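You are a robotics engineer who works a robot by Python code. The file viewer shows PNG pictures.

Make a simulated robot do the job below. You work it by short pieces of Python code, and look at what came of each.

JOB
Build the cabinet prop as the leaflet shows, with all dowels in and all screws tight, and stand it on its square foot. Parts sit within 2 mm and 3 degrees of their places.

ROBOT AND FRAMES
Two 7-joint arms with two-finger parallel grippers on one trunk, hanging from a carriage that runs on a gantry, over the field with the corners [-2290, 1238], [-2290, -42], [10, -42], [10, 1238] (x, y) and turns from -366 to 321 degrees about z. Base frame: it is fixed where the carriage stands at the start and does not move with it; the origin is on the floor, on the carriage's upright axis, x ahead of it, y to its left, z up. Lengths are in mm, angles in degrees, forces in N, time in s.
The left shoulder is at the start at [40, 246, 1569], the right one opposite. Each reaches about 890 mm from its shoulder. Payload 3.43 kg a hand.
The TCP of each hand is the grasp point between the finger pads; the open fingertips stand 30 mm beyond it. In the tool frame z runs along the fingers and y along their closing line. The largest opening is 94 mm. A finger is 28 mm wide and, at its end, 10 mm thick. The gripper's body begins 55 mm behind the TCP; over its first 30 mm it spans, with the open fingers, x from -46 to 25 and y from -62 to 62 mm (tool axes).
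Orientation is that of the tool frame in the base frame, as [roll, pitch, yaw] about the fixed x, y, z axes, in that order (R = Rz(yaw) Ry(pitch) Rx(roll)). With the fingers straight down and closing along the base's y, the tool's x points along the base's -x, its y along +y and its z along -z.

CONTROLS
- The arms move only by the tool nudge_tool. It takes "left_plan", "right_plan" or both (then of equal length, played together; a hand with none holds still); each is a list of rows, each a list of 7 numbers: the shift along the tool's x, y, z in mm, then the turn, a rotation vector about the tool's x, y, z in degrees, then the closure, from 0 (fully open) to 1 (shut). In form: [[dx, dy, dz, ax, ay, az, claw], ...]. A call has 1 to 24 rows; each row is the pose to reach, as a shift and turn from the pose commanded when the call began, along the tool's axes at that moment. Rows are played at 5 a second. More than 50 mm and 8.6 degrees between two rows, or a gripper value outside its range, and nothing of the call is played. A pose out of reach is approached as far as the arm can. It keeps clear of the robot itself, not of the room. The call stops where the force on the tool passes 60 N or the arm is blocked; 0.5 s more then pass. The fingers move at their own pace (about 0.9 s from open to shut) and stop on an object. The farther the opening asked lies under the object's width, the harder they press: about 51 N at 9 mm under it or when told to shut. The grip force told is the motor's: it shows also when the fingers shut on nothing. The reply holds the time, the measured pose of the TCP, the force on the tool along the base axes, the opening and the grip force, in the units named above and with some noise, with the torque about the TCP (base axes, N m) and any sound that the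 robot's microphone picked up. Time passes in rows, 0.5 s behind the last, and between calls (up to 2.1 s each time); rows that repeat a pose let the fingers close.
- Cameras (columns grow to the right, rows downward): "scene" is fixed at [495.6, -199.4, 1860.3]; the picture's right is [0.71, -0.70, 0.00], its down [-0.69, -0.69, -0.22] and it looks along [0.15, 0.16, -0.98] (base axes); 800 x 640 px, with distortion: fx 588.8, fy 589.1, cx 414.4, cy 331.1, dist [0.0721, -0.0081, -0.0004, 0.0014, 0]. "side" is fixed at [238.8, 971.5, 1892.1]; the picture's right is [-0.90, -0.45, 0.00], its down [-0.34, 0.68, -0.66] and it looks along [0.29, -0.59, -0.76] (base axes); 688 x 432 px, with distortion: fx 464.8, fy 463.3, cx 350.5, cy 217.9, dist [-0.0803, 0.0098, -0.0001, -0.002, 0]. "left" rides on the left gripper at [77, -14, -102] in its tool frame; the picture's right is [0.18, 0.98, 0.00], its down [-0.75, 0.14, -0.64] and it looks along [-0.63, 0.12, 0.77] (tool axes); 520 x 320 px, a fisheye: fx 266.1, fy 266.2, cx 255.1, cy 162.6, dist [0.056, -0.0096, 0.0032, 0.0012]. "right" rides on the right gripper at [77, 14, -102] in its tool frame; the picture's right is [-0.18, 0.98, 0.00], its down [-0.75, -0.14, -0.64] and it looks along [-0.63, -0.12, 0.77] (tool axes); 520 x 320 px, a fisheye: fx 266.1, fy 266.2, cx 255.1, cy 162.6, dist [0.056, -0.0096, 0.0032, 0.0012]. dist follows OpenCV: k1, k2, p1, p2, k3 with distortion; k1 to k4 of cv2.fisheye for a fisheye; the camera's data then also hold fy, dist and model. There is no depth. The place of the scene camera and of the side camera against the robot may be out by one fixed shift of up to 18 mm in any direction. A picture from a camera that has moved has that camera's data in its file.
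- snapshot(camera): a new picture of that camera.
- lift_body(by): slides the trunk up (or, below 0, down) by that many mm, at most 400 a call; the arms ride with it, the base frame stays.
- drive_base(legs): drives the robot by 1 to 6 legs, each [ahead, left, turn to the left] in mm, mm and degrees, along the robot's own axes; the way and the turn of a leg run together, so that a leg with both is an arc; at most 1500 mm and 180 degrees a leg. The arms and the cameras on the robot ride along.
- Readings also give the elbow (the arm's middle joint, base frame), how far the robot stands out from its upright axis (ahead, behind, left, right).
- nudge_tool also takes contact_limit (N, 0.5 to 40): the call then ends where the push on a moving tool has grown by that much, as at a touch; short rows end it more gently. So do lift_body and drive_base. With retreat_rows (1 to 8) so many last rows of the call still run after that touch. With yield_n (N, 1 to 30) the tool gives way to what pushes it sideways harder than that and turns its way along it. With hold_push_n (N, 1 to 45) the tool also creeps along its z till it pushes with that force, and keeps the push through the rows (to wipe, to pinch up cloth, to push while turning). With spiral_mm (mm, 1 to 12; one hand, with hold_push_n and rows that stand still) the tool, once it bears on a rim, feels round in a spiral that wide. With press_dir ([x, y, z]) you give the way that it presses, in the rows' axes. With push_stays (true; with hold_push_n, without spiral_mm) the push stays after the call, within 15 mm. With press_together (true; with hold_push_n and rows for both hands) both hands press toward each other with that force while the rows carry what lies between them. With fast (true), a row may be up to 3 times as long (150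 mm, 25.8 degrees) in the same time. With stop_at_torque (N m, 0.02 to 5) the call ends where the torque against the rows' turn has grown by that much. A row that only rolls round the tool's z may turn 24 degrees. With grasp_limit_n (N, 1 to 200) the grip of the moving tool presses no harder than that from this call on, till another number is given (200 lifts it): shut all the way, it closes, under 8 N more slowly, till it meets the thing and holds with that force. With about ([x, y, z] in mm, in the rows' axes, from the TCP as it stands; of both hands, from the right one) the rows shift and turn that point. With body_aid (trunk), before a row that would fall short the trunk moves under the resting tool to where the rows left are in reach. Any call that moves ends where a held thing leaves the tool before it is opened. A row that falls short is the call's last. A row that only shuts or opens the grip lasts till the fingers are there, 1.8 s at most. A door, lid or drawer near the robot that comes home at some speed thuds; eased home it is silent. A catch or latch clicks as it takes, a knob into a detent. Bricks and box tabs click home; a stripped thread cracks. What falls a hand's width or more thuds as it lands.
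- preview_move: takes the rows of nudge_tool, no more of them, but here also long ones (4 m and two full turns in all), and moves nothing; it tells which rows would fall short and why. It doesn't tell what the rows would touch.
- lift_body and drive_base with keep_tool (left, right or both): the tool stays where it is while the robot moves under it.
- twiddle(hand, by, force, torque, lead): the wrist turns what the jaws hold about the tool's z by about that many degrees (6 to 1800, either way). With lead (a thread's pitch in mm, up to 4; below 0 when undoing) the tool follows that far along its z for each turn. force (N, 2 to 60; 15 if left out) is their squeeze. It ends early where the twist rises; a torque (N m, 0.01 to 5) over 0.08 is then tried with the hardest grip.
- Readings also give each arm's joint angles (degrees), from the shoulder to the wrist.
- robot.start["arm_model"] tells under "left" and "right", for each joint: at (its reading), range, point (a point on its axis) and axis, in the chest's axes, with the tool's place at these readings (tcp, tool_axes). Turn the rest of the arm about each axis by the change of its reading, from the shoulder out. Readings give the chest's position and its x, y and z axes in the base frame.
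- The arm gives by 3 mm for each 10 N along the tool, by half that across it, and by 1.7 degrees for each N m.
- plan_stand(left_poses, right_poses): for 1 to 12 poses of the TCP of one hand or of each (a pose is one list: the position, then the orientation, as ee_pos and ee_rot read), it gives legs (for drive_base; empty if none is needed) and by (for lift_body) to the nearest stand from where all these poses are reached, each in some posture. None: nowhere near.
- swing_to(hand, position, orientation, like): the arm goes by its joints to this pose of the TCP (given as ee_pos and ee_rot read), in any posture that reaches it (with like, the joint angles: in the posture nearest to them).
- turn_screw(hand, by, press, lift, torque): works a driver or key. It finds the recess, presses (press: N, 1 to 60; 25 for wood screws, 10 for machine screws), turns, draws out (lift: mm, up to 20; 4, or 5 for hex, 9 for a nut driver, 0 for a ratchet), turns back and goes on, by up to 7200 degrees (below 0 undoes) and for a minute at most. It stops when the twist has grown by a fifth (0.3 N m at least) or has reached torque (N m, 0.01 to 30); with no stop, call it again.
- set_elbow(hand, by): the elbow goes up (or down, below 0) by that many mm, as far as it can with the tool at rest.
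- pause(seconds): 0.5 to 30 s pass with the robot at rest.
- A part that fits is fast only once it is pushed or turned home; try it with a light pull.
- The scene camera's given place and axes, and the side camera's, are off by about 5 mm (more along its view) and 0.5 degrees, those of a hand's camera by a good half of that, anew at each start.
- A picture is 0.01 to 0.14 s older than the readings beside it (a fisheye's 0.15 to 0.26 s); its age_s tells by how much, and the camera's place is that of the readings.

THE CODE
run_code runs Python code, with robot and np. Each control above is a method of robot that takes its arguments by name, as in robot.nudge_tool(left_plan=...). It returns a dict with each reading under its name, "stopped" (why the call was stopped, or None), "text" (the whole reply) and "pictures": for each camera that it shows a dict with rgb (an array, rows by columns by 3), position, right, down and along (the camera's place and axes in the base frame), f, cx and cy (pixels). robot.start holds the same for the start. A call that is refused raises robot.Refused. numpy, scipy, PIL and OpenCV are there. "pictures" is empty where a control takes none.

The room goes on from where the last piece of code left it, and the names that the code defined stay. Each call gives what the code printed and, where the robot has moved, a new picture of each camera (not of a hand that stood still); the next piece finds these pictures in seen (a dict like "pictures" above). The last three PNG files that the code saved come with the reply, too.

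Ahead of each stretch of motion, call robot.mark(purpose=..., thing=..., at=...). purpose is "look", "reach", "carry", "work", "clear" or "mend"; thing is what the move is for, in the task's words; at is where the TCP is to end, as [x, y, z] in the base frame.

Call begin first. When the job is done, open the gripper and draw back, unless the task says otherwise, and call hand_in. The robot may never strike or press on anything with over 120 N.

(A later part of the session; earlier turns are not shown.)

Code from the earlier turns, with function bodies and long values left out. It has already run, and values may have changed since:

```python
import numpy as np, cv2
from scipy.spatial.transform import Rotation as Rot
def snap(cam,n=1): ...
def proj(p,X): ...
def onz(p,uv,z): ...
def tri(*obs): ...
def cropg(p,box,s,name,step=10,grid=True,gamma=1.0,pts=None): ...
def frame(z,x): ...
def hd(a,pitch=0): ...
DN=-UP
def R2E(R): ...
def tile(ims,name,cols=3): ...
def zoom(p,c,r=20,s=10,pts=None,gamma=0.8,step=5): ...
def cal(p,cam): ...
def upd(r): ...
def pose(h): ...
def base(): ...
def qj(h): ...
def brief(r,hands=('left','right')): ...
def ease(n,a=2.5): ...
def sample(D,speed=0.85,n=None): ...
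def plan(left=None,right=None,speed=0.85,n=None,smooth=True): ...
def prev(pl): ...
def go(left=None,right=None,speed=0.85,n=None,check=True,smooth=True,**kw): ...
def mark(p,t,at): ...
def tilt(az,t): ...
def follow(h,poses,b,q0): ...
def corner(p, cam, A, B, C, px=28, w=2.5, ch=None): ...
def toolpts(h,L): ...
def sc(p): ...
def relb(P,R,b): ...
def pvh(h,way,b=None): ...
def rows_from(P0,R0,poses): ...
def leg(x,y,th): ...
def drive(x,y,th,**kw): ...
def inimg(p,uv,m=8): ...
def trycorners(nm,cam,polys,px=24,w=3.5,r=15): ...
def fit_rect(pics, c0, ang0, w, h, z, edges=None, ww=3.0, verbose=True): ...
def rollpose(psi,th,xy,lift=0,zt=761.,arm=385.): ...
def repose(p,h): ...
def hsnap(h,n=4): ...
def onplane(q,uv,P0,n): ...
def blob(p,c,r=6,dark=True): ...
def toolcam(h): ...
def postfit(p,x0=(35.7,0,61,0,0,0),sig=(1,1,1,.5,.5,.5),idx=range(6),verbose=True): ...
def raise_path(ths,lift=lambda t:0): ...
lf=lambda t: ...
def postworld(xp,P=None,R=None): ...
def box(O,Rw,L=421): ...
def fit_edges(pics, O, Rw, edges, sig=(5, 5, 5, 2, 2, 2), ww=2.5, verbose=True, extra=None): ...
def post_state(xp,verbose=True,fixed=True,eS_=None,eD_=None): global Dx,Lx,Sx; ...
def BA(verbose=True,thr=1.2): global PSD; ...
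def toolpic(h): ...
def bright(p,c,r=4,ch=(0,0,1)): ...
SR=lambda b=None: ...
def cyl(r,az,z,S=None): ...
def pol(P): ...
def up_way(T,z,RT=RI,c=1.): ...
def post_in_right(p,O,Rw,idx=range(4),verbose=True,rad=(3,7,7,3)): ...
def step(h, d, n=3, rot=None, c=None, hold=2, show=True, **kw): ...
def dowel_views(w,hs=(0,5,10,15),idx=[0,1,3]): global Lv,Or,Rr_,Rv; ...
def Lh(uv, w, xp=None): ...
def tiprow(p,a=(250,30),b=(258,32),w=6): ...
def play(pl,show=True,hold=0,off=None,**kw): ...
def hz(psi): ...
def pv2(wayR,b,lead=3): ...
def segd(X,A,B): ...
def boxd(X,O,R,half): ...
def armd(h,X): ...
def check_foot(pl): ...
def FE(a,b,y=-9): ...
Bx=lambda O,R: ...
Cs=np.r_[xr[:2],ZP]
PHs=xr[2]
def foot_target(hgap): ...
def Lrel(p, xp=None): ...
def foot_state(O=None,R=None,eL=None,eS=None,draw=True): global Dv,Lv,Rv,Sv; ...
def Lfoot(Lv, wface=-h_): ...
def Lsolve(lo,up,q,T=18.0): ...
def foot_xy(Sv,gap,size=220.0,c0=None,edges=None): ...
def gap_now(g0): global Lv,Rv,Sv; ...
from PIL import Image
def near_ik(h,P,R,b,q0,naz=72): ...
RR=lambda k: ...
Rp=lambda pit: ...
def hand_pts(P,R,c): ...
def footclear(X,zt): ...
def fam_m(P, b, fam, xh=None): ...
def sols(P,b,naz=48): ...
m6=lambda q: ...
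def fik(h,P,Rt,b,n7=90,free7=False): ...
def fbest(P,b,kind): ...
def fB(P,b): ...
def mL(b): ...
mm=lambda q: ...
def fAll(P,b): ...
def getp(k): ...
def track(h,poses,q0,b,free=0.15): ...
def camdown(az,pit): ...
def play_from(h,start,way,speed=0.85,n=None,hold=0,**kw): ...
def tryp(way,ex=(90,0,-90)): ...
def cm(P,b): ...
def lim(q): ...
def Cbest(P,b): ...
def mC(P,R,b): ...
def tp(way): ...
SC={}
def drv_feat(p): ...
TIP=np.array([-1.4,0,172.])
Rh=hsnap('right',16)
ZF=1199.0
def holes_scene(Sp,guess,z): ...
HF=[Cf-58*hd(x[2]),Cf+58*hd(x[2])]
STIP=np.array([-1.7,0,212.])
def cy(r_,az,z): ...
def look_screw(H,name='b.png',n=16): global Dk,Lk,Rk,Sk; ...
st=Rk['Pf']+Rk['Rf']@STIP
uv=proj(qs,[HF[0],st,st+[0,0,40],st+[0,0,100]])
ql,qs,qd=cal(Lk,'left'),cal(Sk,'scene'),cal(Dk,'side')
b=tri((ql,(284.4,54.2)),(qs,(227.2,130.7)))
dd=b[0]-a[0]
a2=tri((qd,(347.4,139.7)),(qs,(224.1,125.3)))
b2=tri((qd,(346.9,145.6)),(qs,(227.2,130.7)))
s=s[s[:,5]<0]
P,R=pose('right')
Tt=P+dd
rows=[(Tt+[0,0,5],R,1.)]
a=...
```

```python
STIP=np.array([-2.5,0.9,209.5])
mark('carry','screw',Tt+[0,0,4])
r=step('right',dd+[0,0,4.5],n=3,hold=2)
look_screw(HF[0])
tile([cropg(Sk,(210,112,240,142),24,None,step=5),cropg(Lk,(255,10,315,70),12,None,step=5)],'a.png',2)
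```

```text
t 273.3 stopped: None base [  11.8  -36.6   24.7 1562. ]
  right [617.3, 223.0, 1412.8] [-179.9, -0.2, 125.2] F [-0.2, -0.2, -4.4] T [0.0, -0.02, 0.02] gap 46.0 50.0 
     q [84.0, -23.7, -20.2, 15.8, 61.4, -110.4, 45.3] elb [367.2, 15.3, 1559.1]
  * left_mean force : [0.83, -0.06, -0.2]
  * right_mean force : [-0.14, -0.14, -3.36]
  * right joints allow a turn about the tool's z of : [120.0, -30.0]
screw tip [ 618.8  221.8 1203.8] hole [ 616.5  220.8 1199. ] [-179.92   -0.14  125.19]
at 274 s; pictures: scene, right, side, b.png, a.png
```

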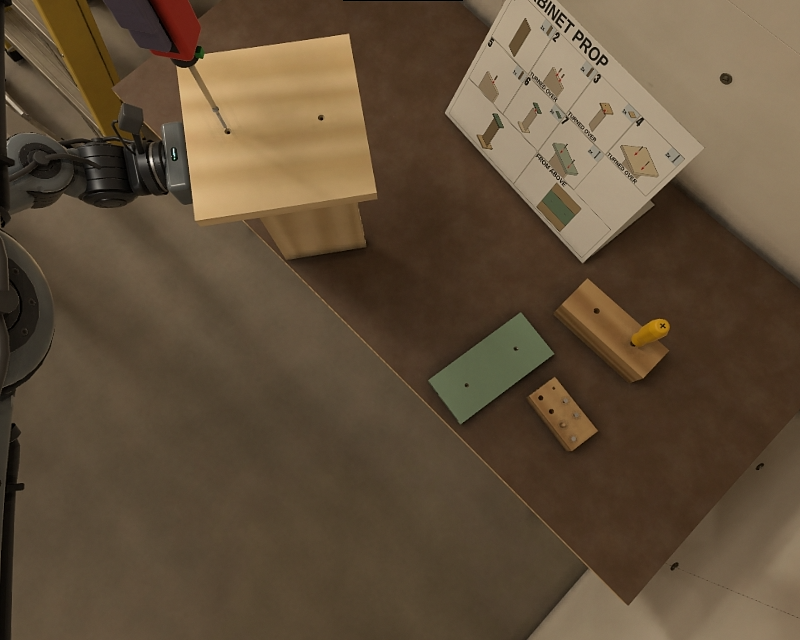

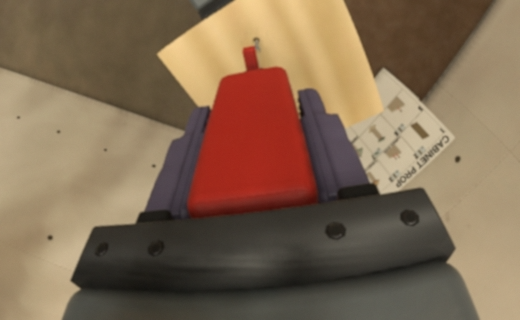

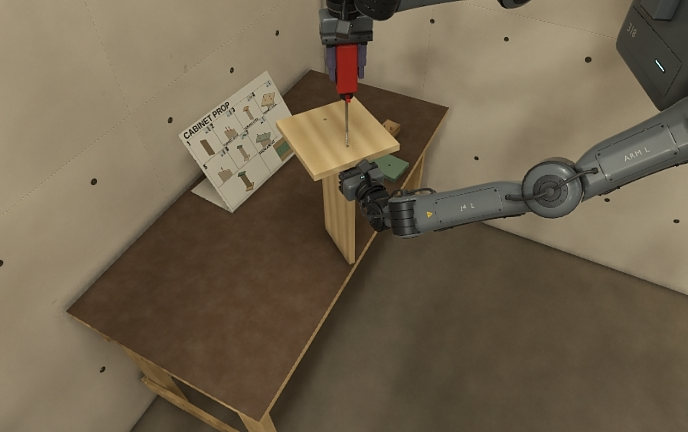

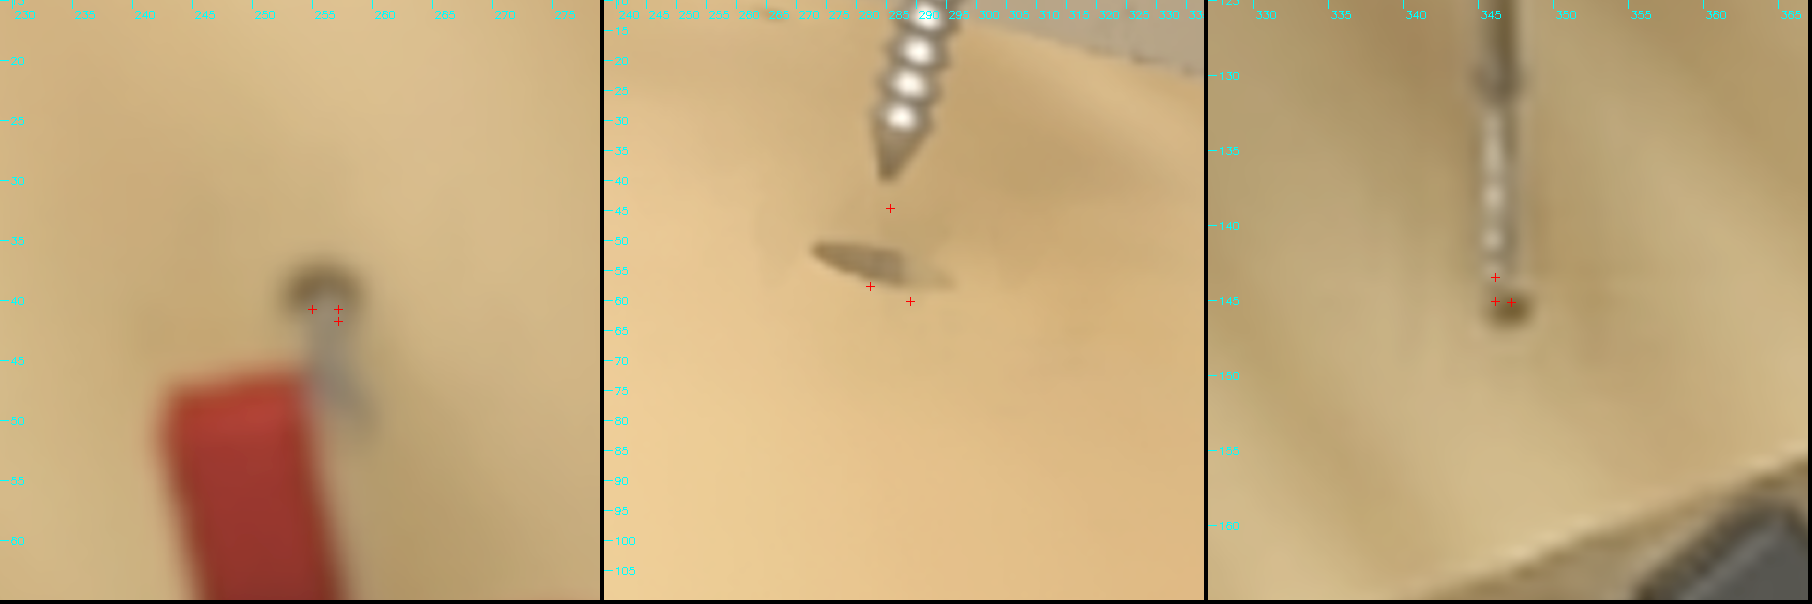

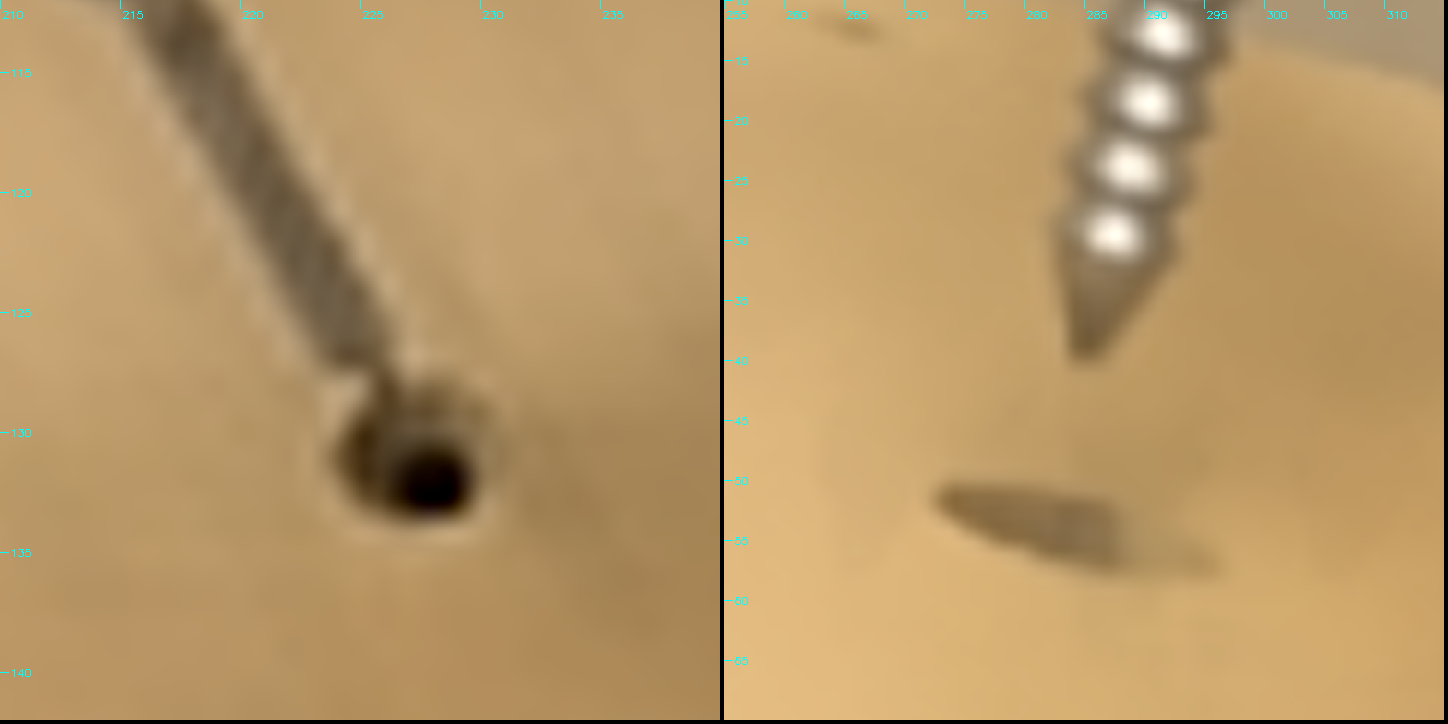

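```python
P0s=pose('right')[0]
mark('work','screw',P0s-[0,0,44])
r=upd(robot.turn_screw(hand='right',by=7200,press=25,lift=15));brief(r);print(r['text'][-400:])
look_screw(HF[0])
tile([cropg(Sk,(190,85,250,145),12,None,step=5),cropg(Lk,(245,0,325,80),9,None,step=5)],'a.png',2)
```

```text
t 306.7 stopped: the driver has come to a stand: the screw is home, or wants a harder push base [  11.8  -36.6   24.7 1562. ]
  left [627.3, 215.3, 1144.7] [0.2, -88.9, 144.6] F [0.8, -1.0, 0.6] T [-0.15, -0.32, -0.18] gap 22.4 51.1 
     q [44.1, 2.6, -43.3, 26.3, -30.3, 40.7, -167.6] elb [177.9, 300.1, 1330.9]
  right [615.0, 221.1, 1369.3] [179.7, -0.1, 126.6] F [-0.2, 0.0, -2.8] T [0.02, -0.03, -0.05] gap 46.0 50.2 
     q [78.9, -23.7, -19.9, 18.1, 65.2, -106.7, 40.8] elb [365.4, 13.1, 1532.6]
  * turned : 0.0
2, -106.7, 40.8]
right_elbow: [365.4, 13.1, 1532.6]
trunk travel left (down, up): [-714.0, 67.0]
robot x, y, heading: [11.8, -36.6, 24.7]
stands out: [713.0, 94.0, 319.0, 322.0]
chest position: [9.2, -39.8, 1562.0]
chest axes: [[0.9091, 0.4166, -0.0003], [-0.4166, 0.9091, -0.0001], [0.0003, 0.0002, 1.0]]
turned: 0.0
stopped: the driver has come to a stand: the screw is home, or wants a harder push
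screw tip [ 617.8  220.9 1160. ] hole [ 616.5  220.8 1199. ] [179.67  -0.1  126.61]
at 307 s; pictures: scene, right, side, b.png, a.png
```

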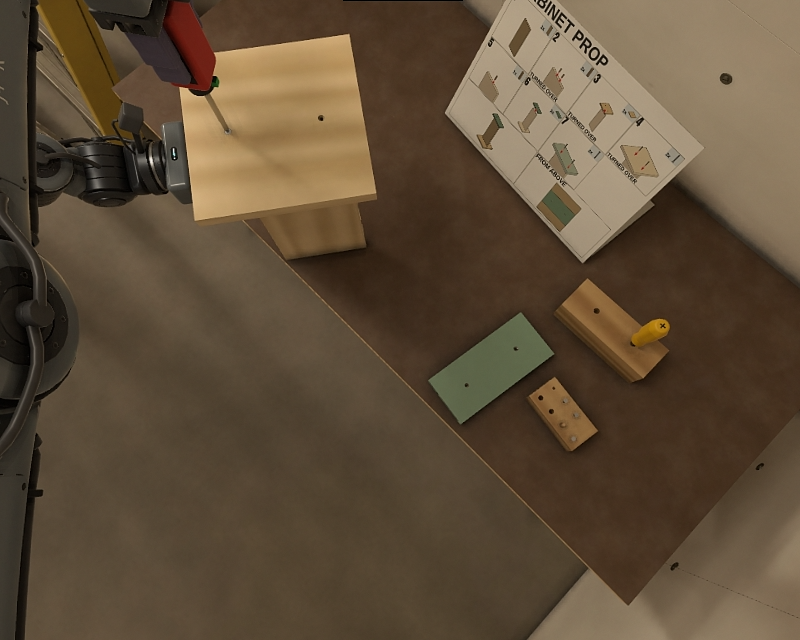

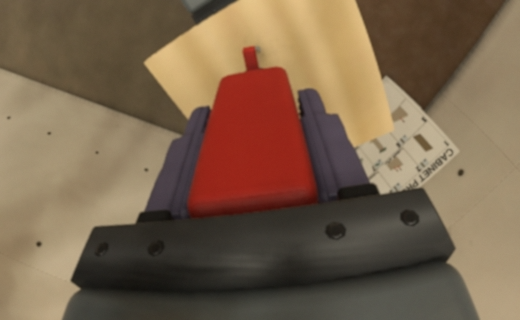

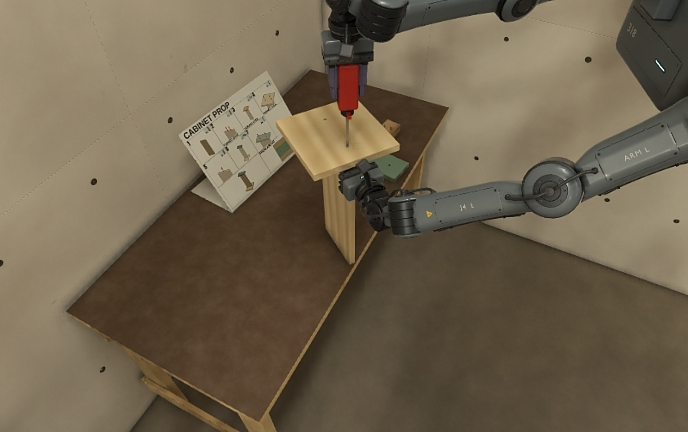

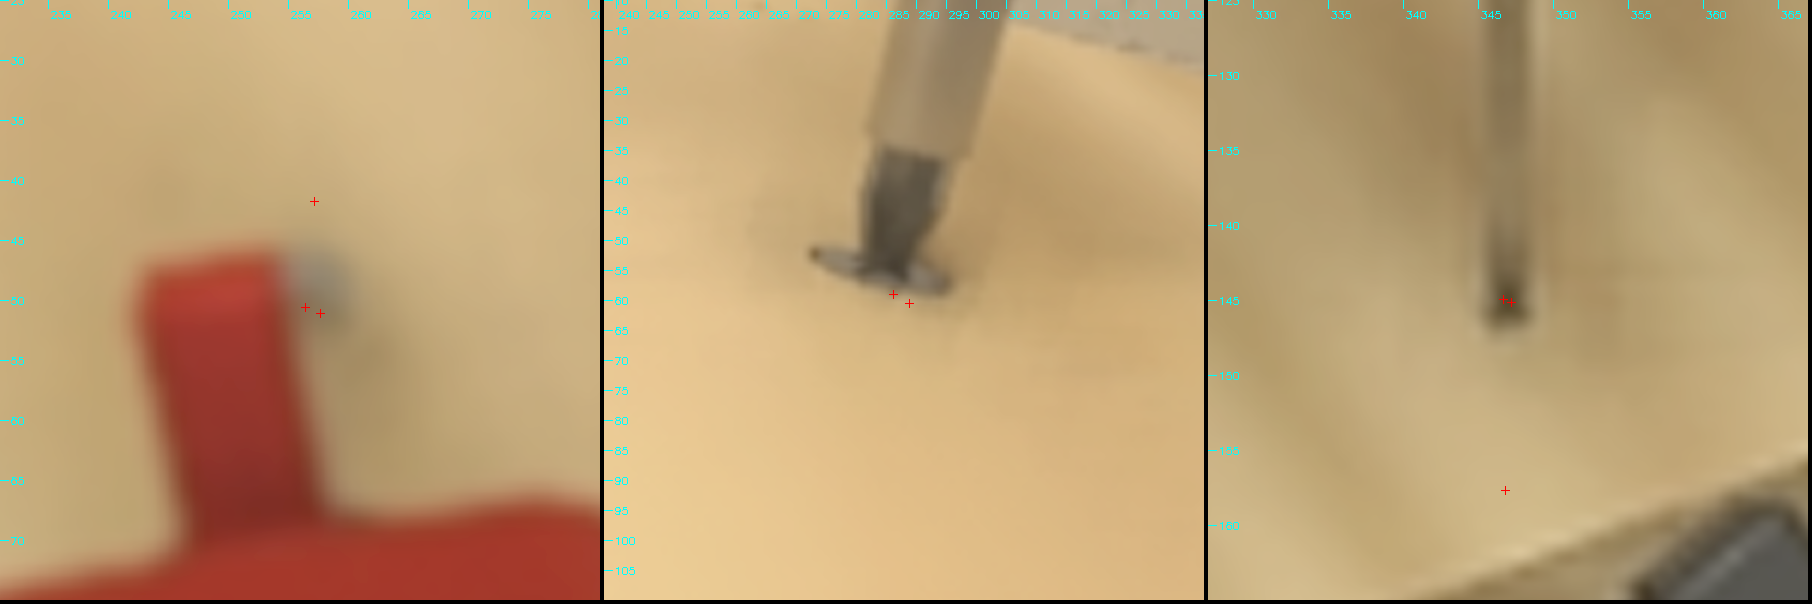

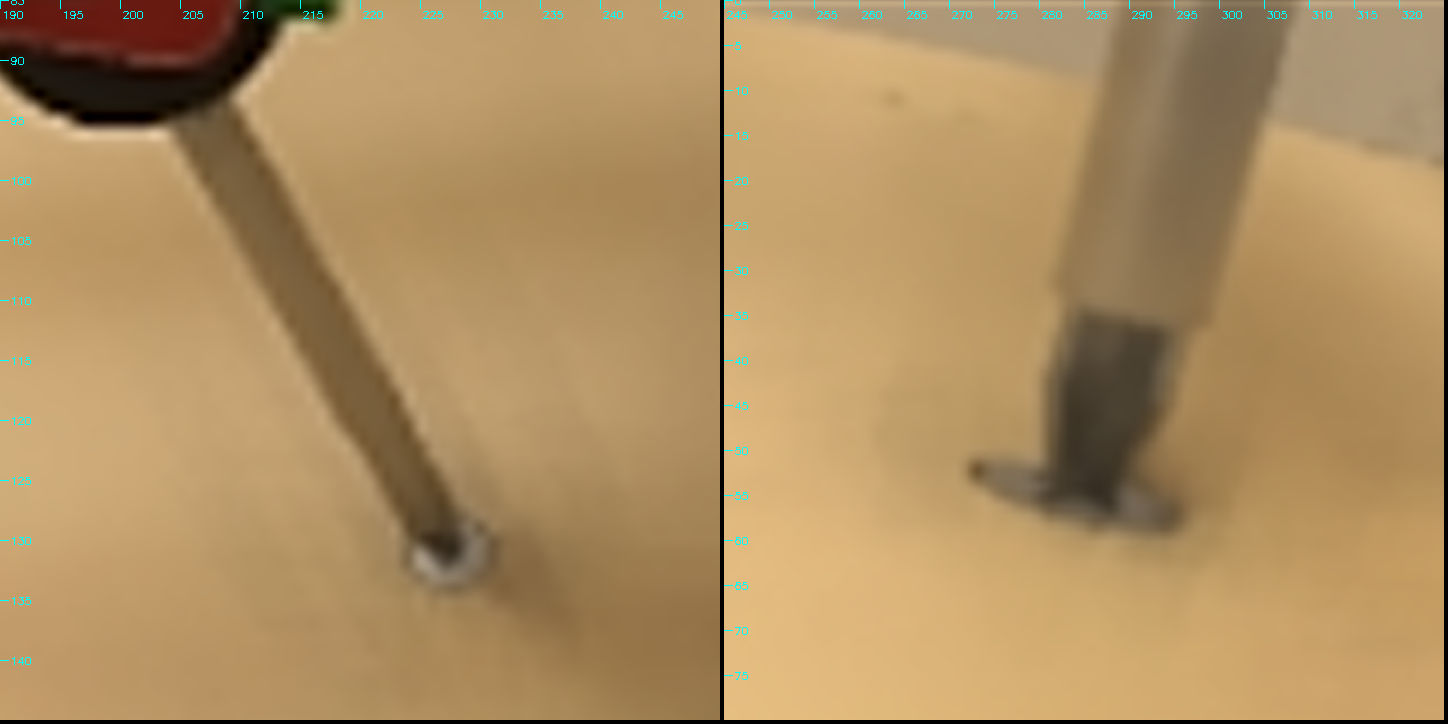

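```python
Sm=snap('scene',16);qs=cal(Sm,'scene')
for k in ('s2','s3','s4'):
    uv=bright(Sm,proj(qs,[SC[k]])[0],r=5);X=onz(qs,uv[None],802.9)[0];print(k,np.round(X,1),np.round(X-SC[k],1));SC[k]=X
P,R=pose('right');RS=frame(DN,hd(140))
T=SC['s2']+[0.3,0.2,9+155]-RS@TIP
way=[(P+[0,0,22],R,1.),(cy(668,38,1405),frame(DN,hd(128)),1.),(cy(676,22,1398),frame(DN,hd(131)),1.),(cy(664,6,1300),frame(DN,hd(135)),1.),(T,RS,1.)]
pl=plan(right=way,n=22);print([round(footclear(np.array([p+R_@TIP]),ZF)) for p,R_,c in pl['right']]);print(prev(pl))
```

```text
s2 [ 766.  -341.7  802.9] [0.5 1.3 0. ]
s3 [ 761.4 -371.6  802.9] [ 0.3 -0.5  0. ]
s4 [ 725.1 -395.8  802.9] [0.2 0.8 0. ]
[13, 29, 33, 34, 34, 33, 41, 67, 94, 119, 144, 171, 198, 227, 256, 286, 316, 345, 375, 404, 427, 439]
every row is in reach
at 307 s; pictures: scene, side
```

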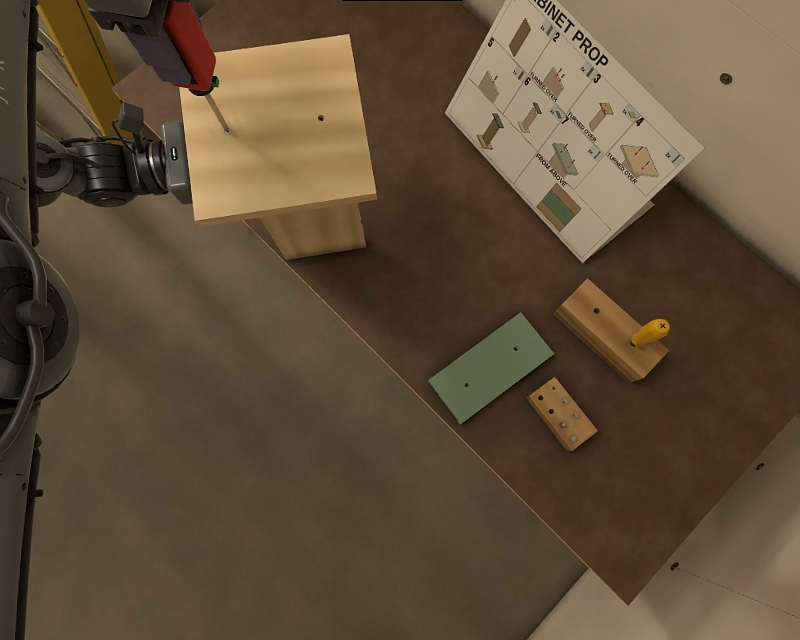

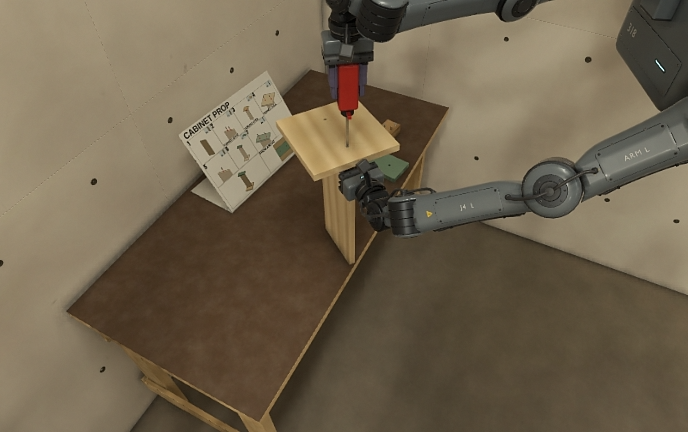

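```python
mark('reach','screw',T-[0,0,155])
r=go(right=way,n=23,hold=1)
tipz=(pose('right')[0]+pose('right')[1]@TIP);print(tipz)
if not r['stopped']:
    r=upd(robot.lift_body(by=-float(tipz[2]-802.9-14),keep_tool='left'));brief(r)
def look_pick(k):
    global Rh
    Rh=hsnap('right',16);qh=cal(Rh,'right');tip=Rh['Pf']+Rh['Rf']@TIP;print('tip',tip,R2E(Rh['Rf']))
    Image.fromarray(cropg(Rh,(190,0,310,90),10,None,gamma=0.7,pts=proj(qh,[SC[j] for j in SC]+[tip,np.r_[tip[:2],802.9]]))).save('b.png');return qh,tip
qh,tip=look_pick('s2')
```

```text
t 312.1 stopped: None base [  11.8  -36.6   24.7 1560.2]
  right [763.8, -340.9, 1138.7] [179.8, -0.1, 140.2] F [-0.1, 0.1, -3.2] T [-0.02, 0.03, 0.04] gap 46.0 50.7 
     q [46.3, 21.2, 20.1, 39.3, 41.5, -88.9, -5.8] elb [424.5, -262.3, 1364.2]
  * right joints allow a turn about the tool's z of : [200.0, -260.0]
[ 765.03 -341.14  966.7 ]
t 314.8 stopped: None base [  11.7  -36.6   24.7 1413.5]
  left [627.1, 215.3, 1143.6] [128.8, -89.6, 16.2] F [-1.4, 0.7, 0.5] T [0.3, 0.48, 0.03] gap 22.4 51.0 
     q [35.9, 11.1, -29.6, 67.6, -36.5, 10.8, -156.2] elb [123.5, 336.0, 1155.6]
  right [764.6, -340.0, 990.1] [180.0, -0.1, 140.1] F [-0.1, 0.2, -3.3] T [0.03, 0.02, -0.04] gap 46.0 50.4 
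     q [47.3, 21.1, 20.6, 37.4, 42.4, -87.5, -7.0] elb [430.8, -264.2, 1223.3]
tip [ 765.42 -340.35  818.1 ] [179.94270389717028, -0.09626015812233368, 140.11687491543776]
at 315 s; pictures: scene, right, left, side, b.png
```

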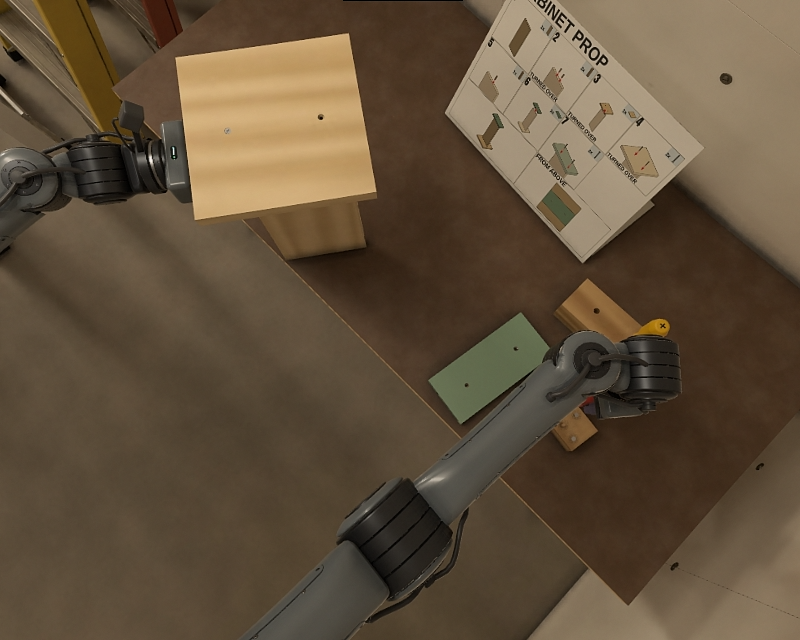

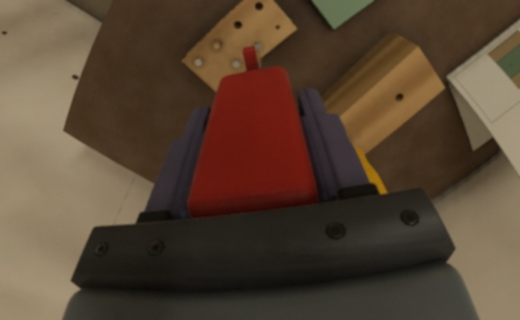

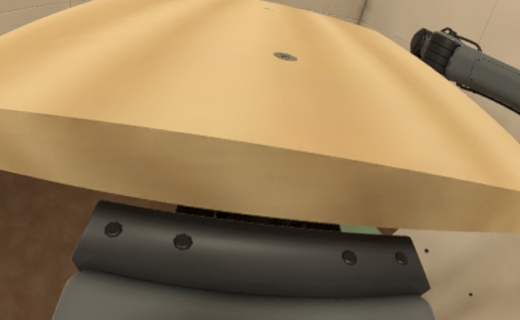

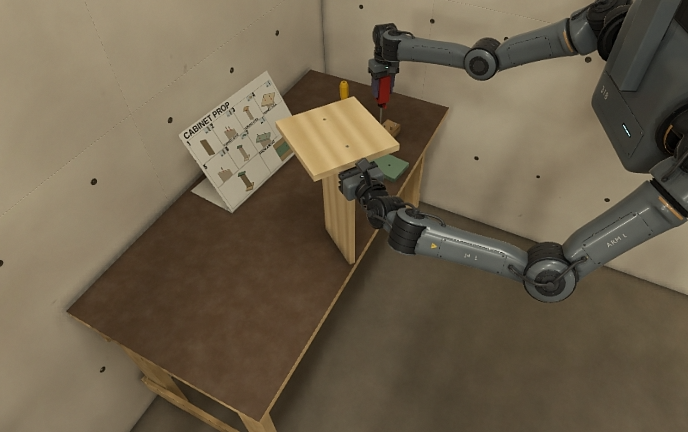

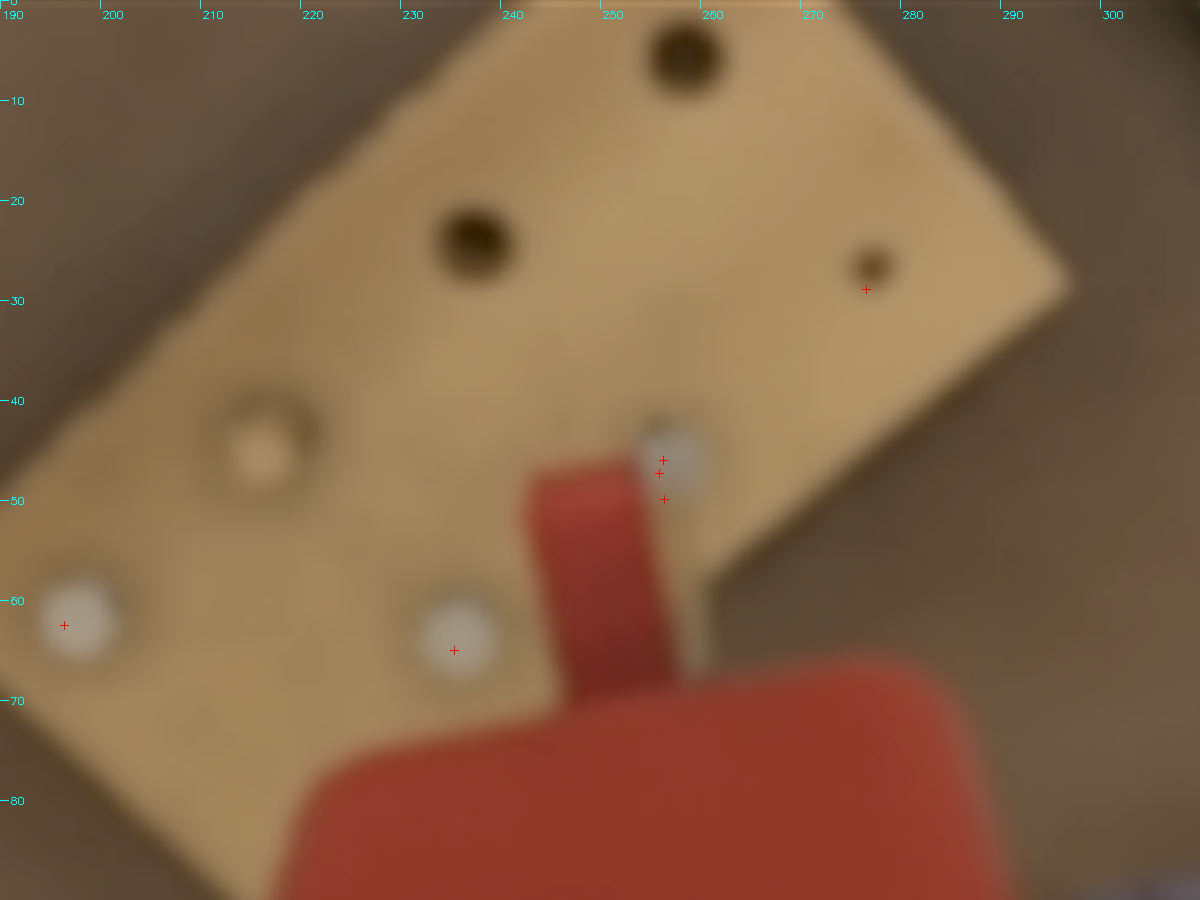

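```python
mark('reach','screw',pose('right')[0])
r=step('right',[0,0,-10],n=3,hold=1)
r=upd(robot.turn_screw(hand='right',by=360,press=5,lift=20));brief(r,['right'])
qh,tip=look_pick('s2')
```

```text
t 315.7 stopped: None base [  11.8  -36.6   24.7 1413.5]
  right [764.0, -339.7, 979.1] [179.9, -0.2, 140.2] F [-0.3, -0.6, -2.9] T [0.0, 0.01, 0.01] gap 46.0 50.2 
     q [47.5, 20.8, 22.0, 35.7, 41.0, -85.4, -6.3] elb [434.4, -259.8, 1223.4]
  * right joints allow a turn about the tool's z of : [200.0, -260.0]
t 341.2 stopped: None base [  11.8  -36.6   24.7 1413.5]
  right [765.8, -341.4, 994.8] [179.9, -0.6, 140.2] F [0.4, 0.1, -2.5] T [0.01, -0.02, 0.03] gap 46.0 51.0 
     q [47.9, 21.6, 20.3, 36.9, 42.0, -88.4, -6.8] elb [432.8, -264.4, 1227.4]
  * left_mean force : [-2.54, 1.36, 2.64]
  * right_mean force : [-0.08, -0.22, -3.06]
  * turned : 0.0
tip [ 765.46 -340.58  822.98] [179.84946034909143, -0.624737168393427, 140.18272237411358]
at 341 s; pictures: scene, right, left, side, b.png
```

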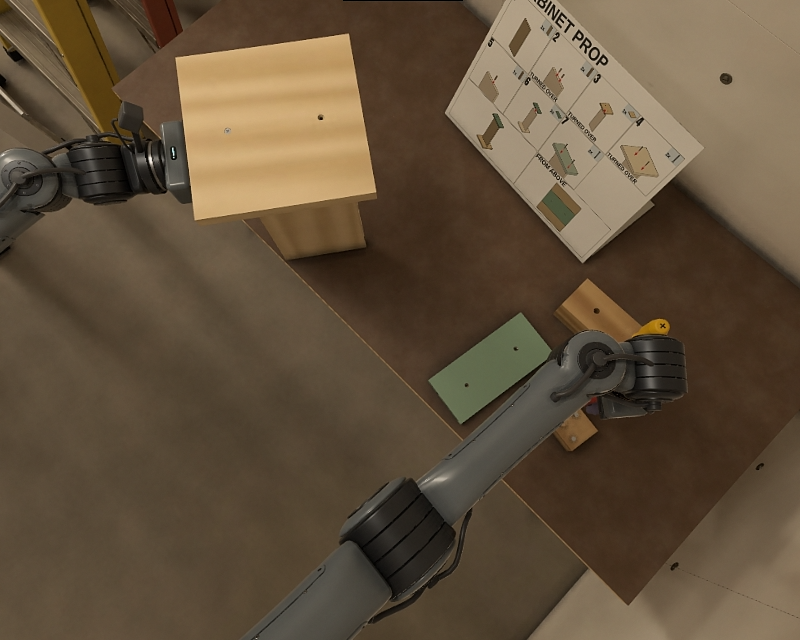

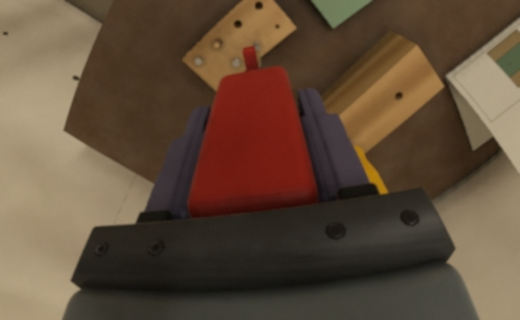

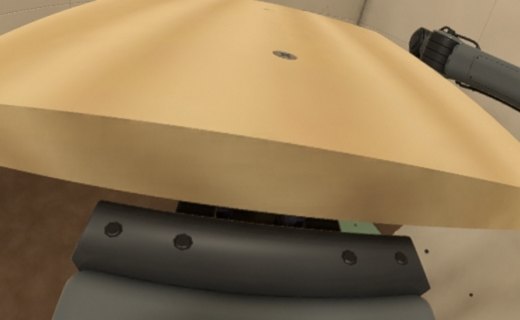

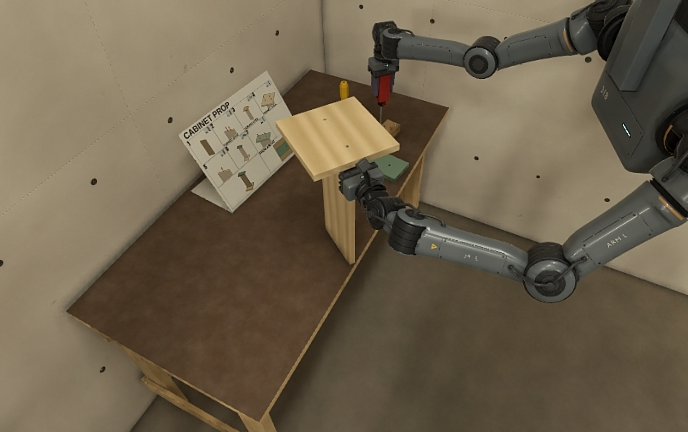

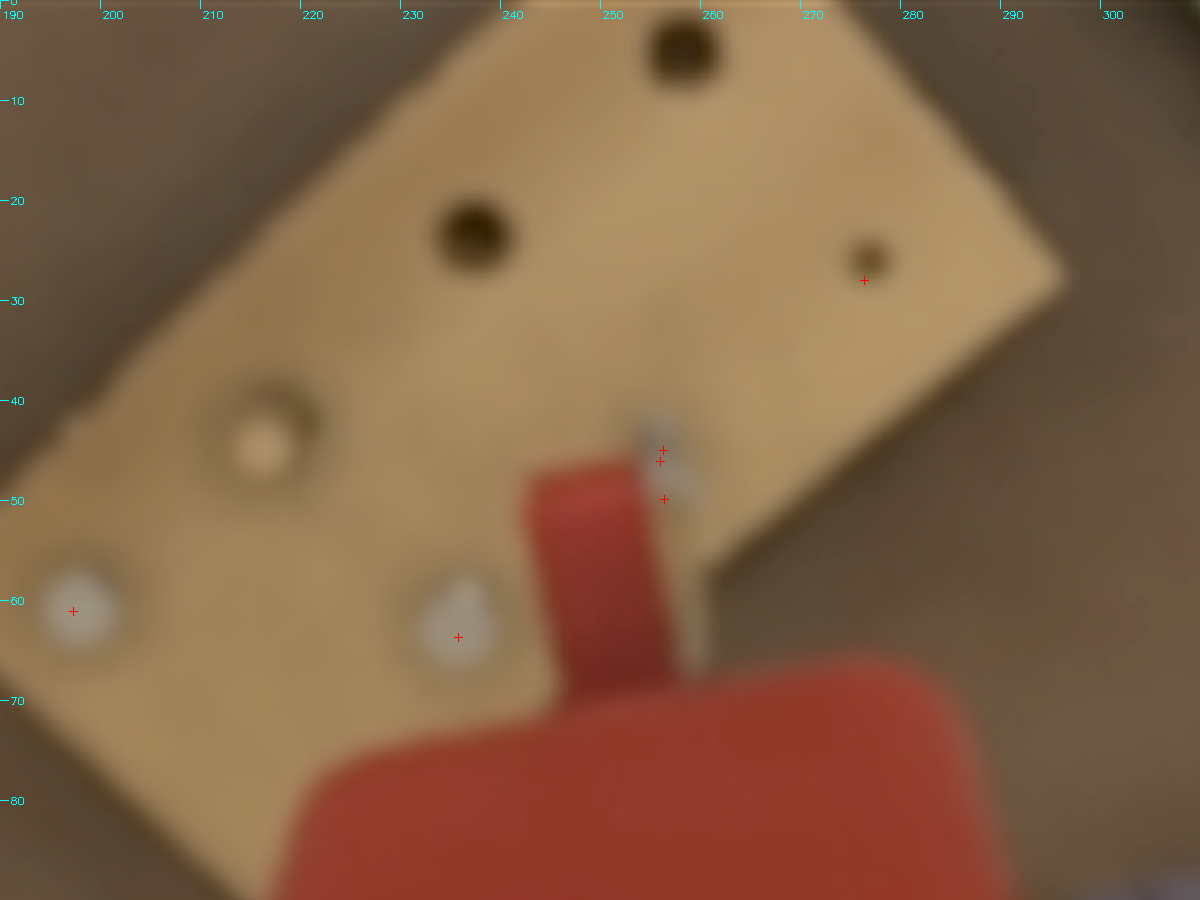

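```python
mark('carry','screw',pose('right')[0]+[0,0,135])
r=upd(robot.lift_body(by=135,keep_tool='left'));brief(r)
Rj=hsnap('right',16);qj_=cal(Rj,'right');tip=Rj['Pf']+Rj['Rf']@TIP
Dj=snap('side',24);uv=proj(cal(Dj,'side'),[tip,tip-[0,0,38]])
tile([cropg(Rj,(215,0,285,70),10,None,gamma=0.7),zoom(Dj,uv[0],25,14,pts=uv)],'b.png',2)
Sj=snap('scene',12)
x,C=fit_rect([('scene',Sj)],Cs,PHs,219.5,219.5,ZF,edges=[{i:(.05,.95) for i in range(4)}],ww=3)
Cf=np.r_[x[:2],ZF];HF=[Cf-58*hd(x[2]),Cf+58*hd(x[2])];print(np.round(HF,1))
RH=frame(DN,hd(120));T=HF[1]+[0.5,0.7,12]-RH@STIP;print(pol(T))
way=[(cy(668,6,1310),frame(DN,hd(130)),1.),(cy(682,20,1430),frame(DN,hd(123)),1.),(cy(686,28,1436),frame(DN,hd(121)),1.),(T,RH,1.)]
pl=plan(right=way,n=21);print([round(footclear(np.array([p+R_@STIP,p+R_@TIP]),ZF)) for p,R_,c in pl['right']]);print(prev(pl))
print(robot.preview_move(right_plan=rows_from(*pose('right'),[w_ for w_ in way]+[(T-[0,0,55],RH,1.),(T+[0,0,5],RH,1.)]))['text'])
```

```text
t 344.1 stopped: None base [  11.8  -36.6   24.7 1548.7]
  left [627.0, 216.0, 1143.0] [3.6, -88.3, 141.3] F [-1.6, 1.2, 3.7] T [-0.33, -0.44, -0.02] gap 22.4 50.9 
     q [41.8, 4.4, -40.5, 32.8, -31.4, 36.9, -167.5] elb [163.1, 309.8, 1309.5]
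  right [765.8, -342.3, 1130.0] [179.9, -0.6, 140.2] F [-0.5, 0.4, -3.4] T [0.02, -0.02, -0.01] gap 46.0 49.9 
     q [48.3, 21.6, 20.2, 36.6, 42.6, -88.3, -7.3] elb [433.5, -263.8, 1363.1]
fit [664.19 188.32 -35.09] [(0, 0, 0.09, 0.08), (0, 1, 0.32, 0.13), (0, 2, 0.05, 0.22), (0, 3, 0.26, 0.15)]
[[ 616.7  221.7 1199. ]
 [ 711.6  155.  1199. ]]
(np.float64(688.0098409192221), np.float64(35.64596588672474))
[433, 412, 385, 359, 333, 307, 281, 256, 231, 209, 188, 168, 146, 125, 102, 76, 51, 30, 22, 16, 12]
every row is in reach
every row is in reach
at 344 s; pictures: scene, right, left, side, b.png
```

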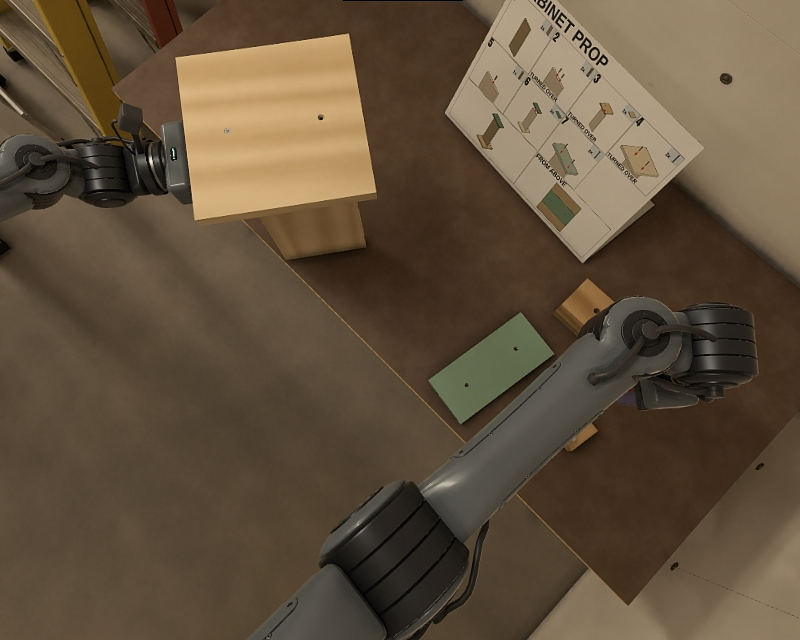

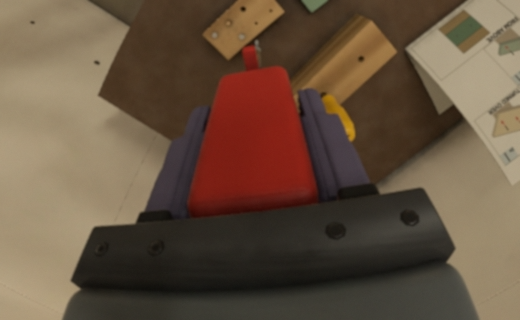

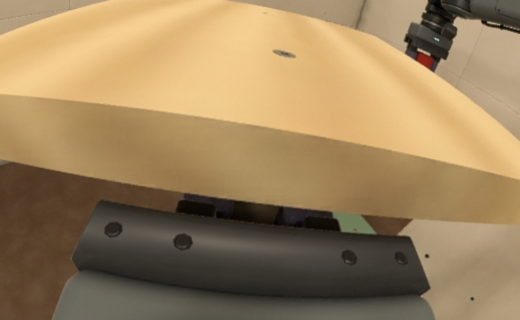

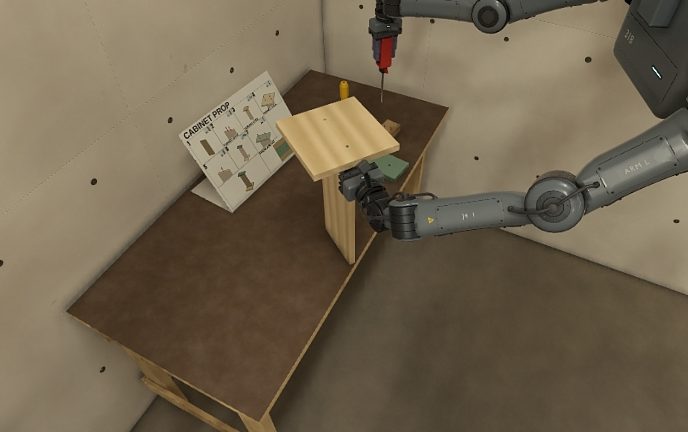

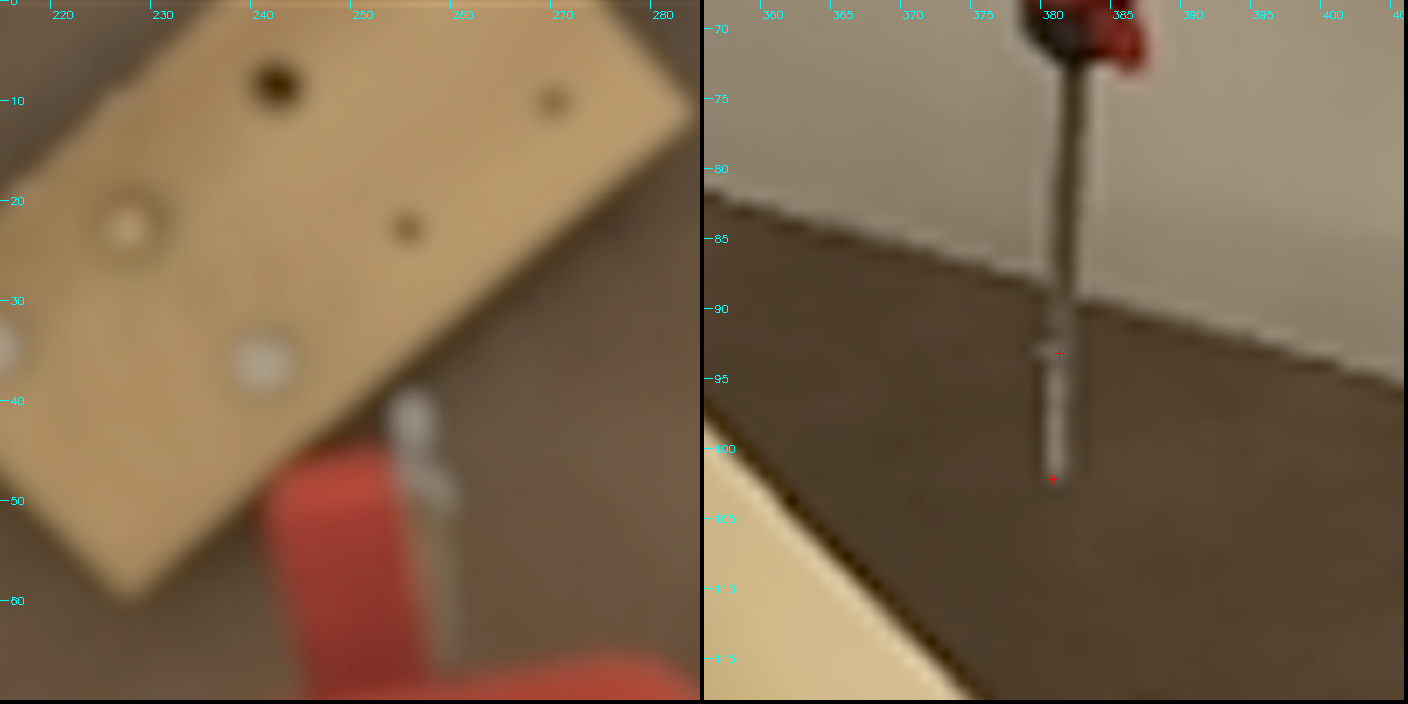

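```python
mark('carry','screw',T)
r=go(right=way,n=22,hold=2)
look_screw(HF[1])
uv=proj(cal(Sk,'scene'),[HF[1]])[0];ul=proj(cal(Lk,'left'),[HF[1]])[0]
tile([zoom(Sk,uv-[0,6],18,20),cropg(Lk,(250,0,300,36),20,None,step=5)],'a.png',2)
```

```text
t 349.0 stopped: None base [  11.8  -36.6   24.7 1549. ]
  right [710.7, 158.4, 1421.8] [-179.8, -0.2, 120.0] F [-0.3, 0.8, -3.5] T [-0.01, -0.03, 0.02] gap 46.0 50.1 
     q [88.4, -13.2, -5.5, 12.7, 25.3, -102.4, 73.1] elb [412.3, -37.8, 1572.4]
  * left_mean force : [-1.62, 0.48, 2.48]
  * right_mean force : [-0.22, 0.0, -2.94]
  * right joints allow a turn about the tool's z of : [100.0, -70.0]
screw tip [ 711.7  157.  1212.4] hole [ 711.6  155.  1199. ] [-179.84   -0.19  120.04]
at 349 s; pictures: scene, right, side, b.png
```

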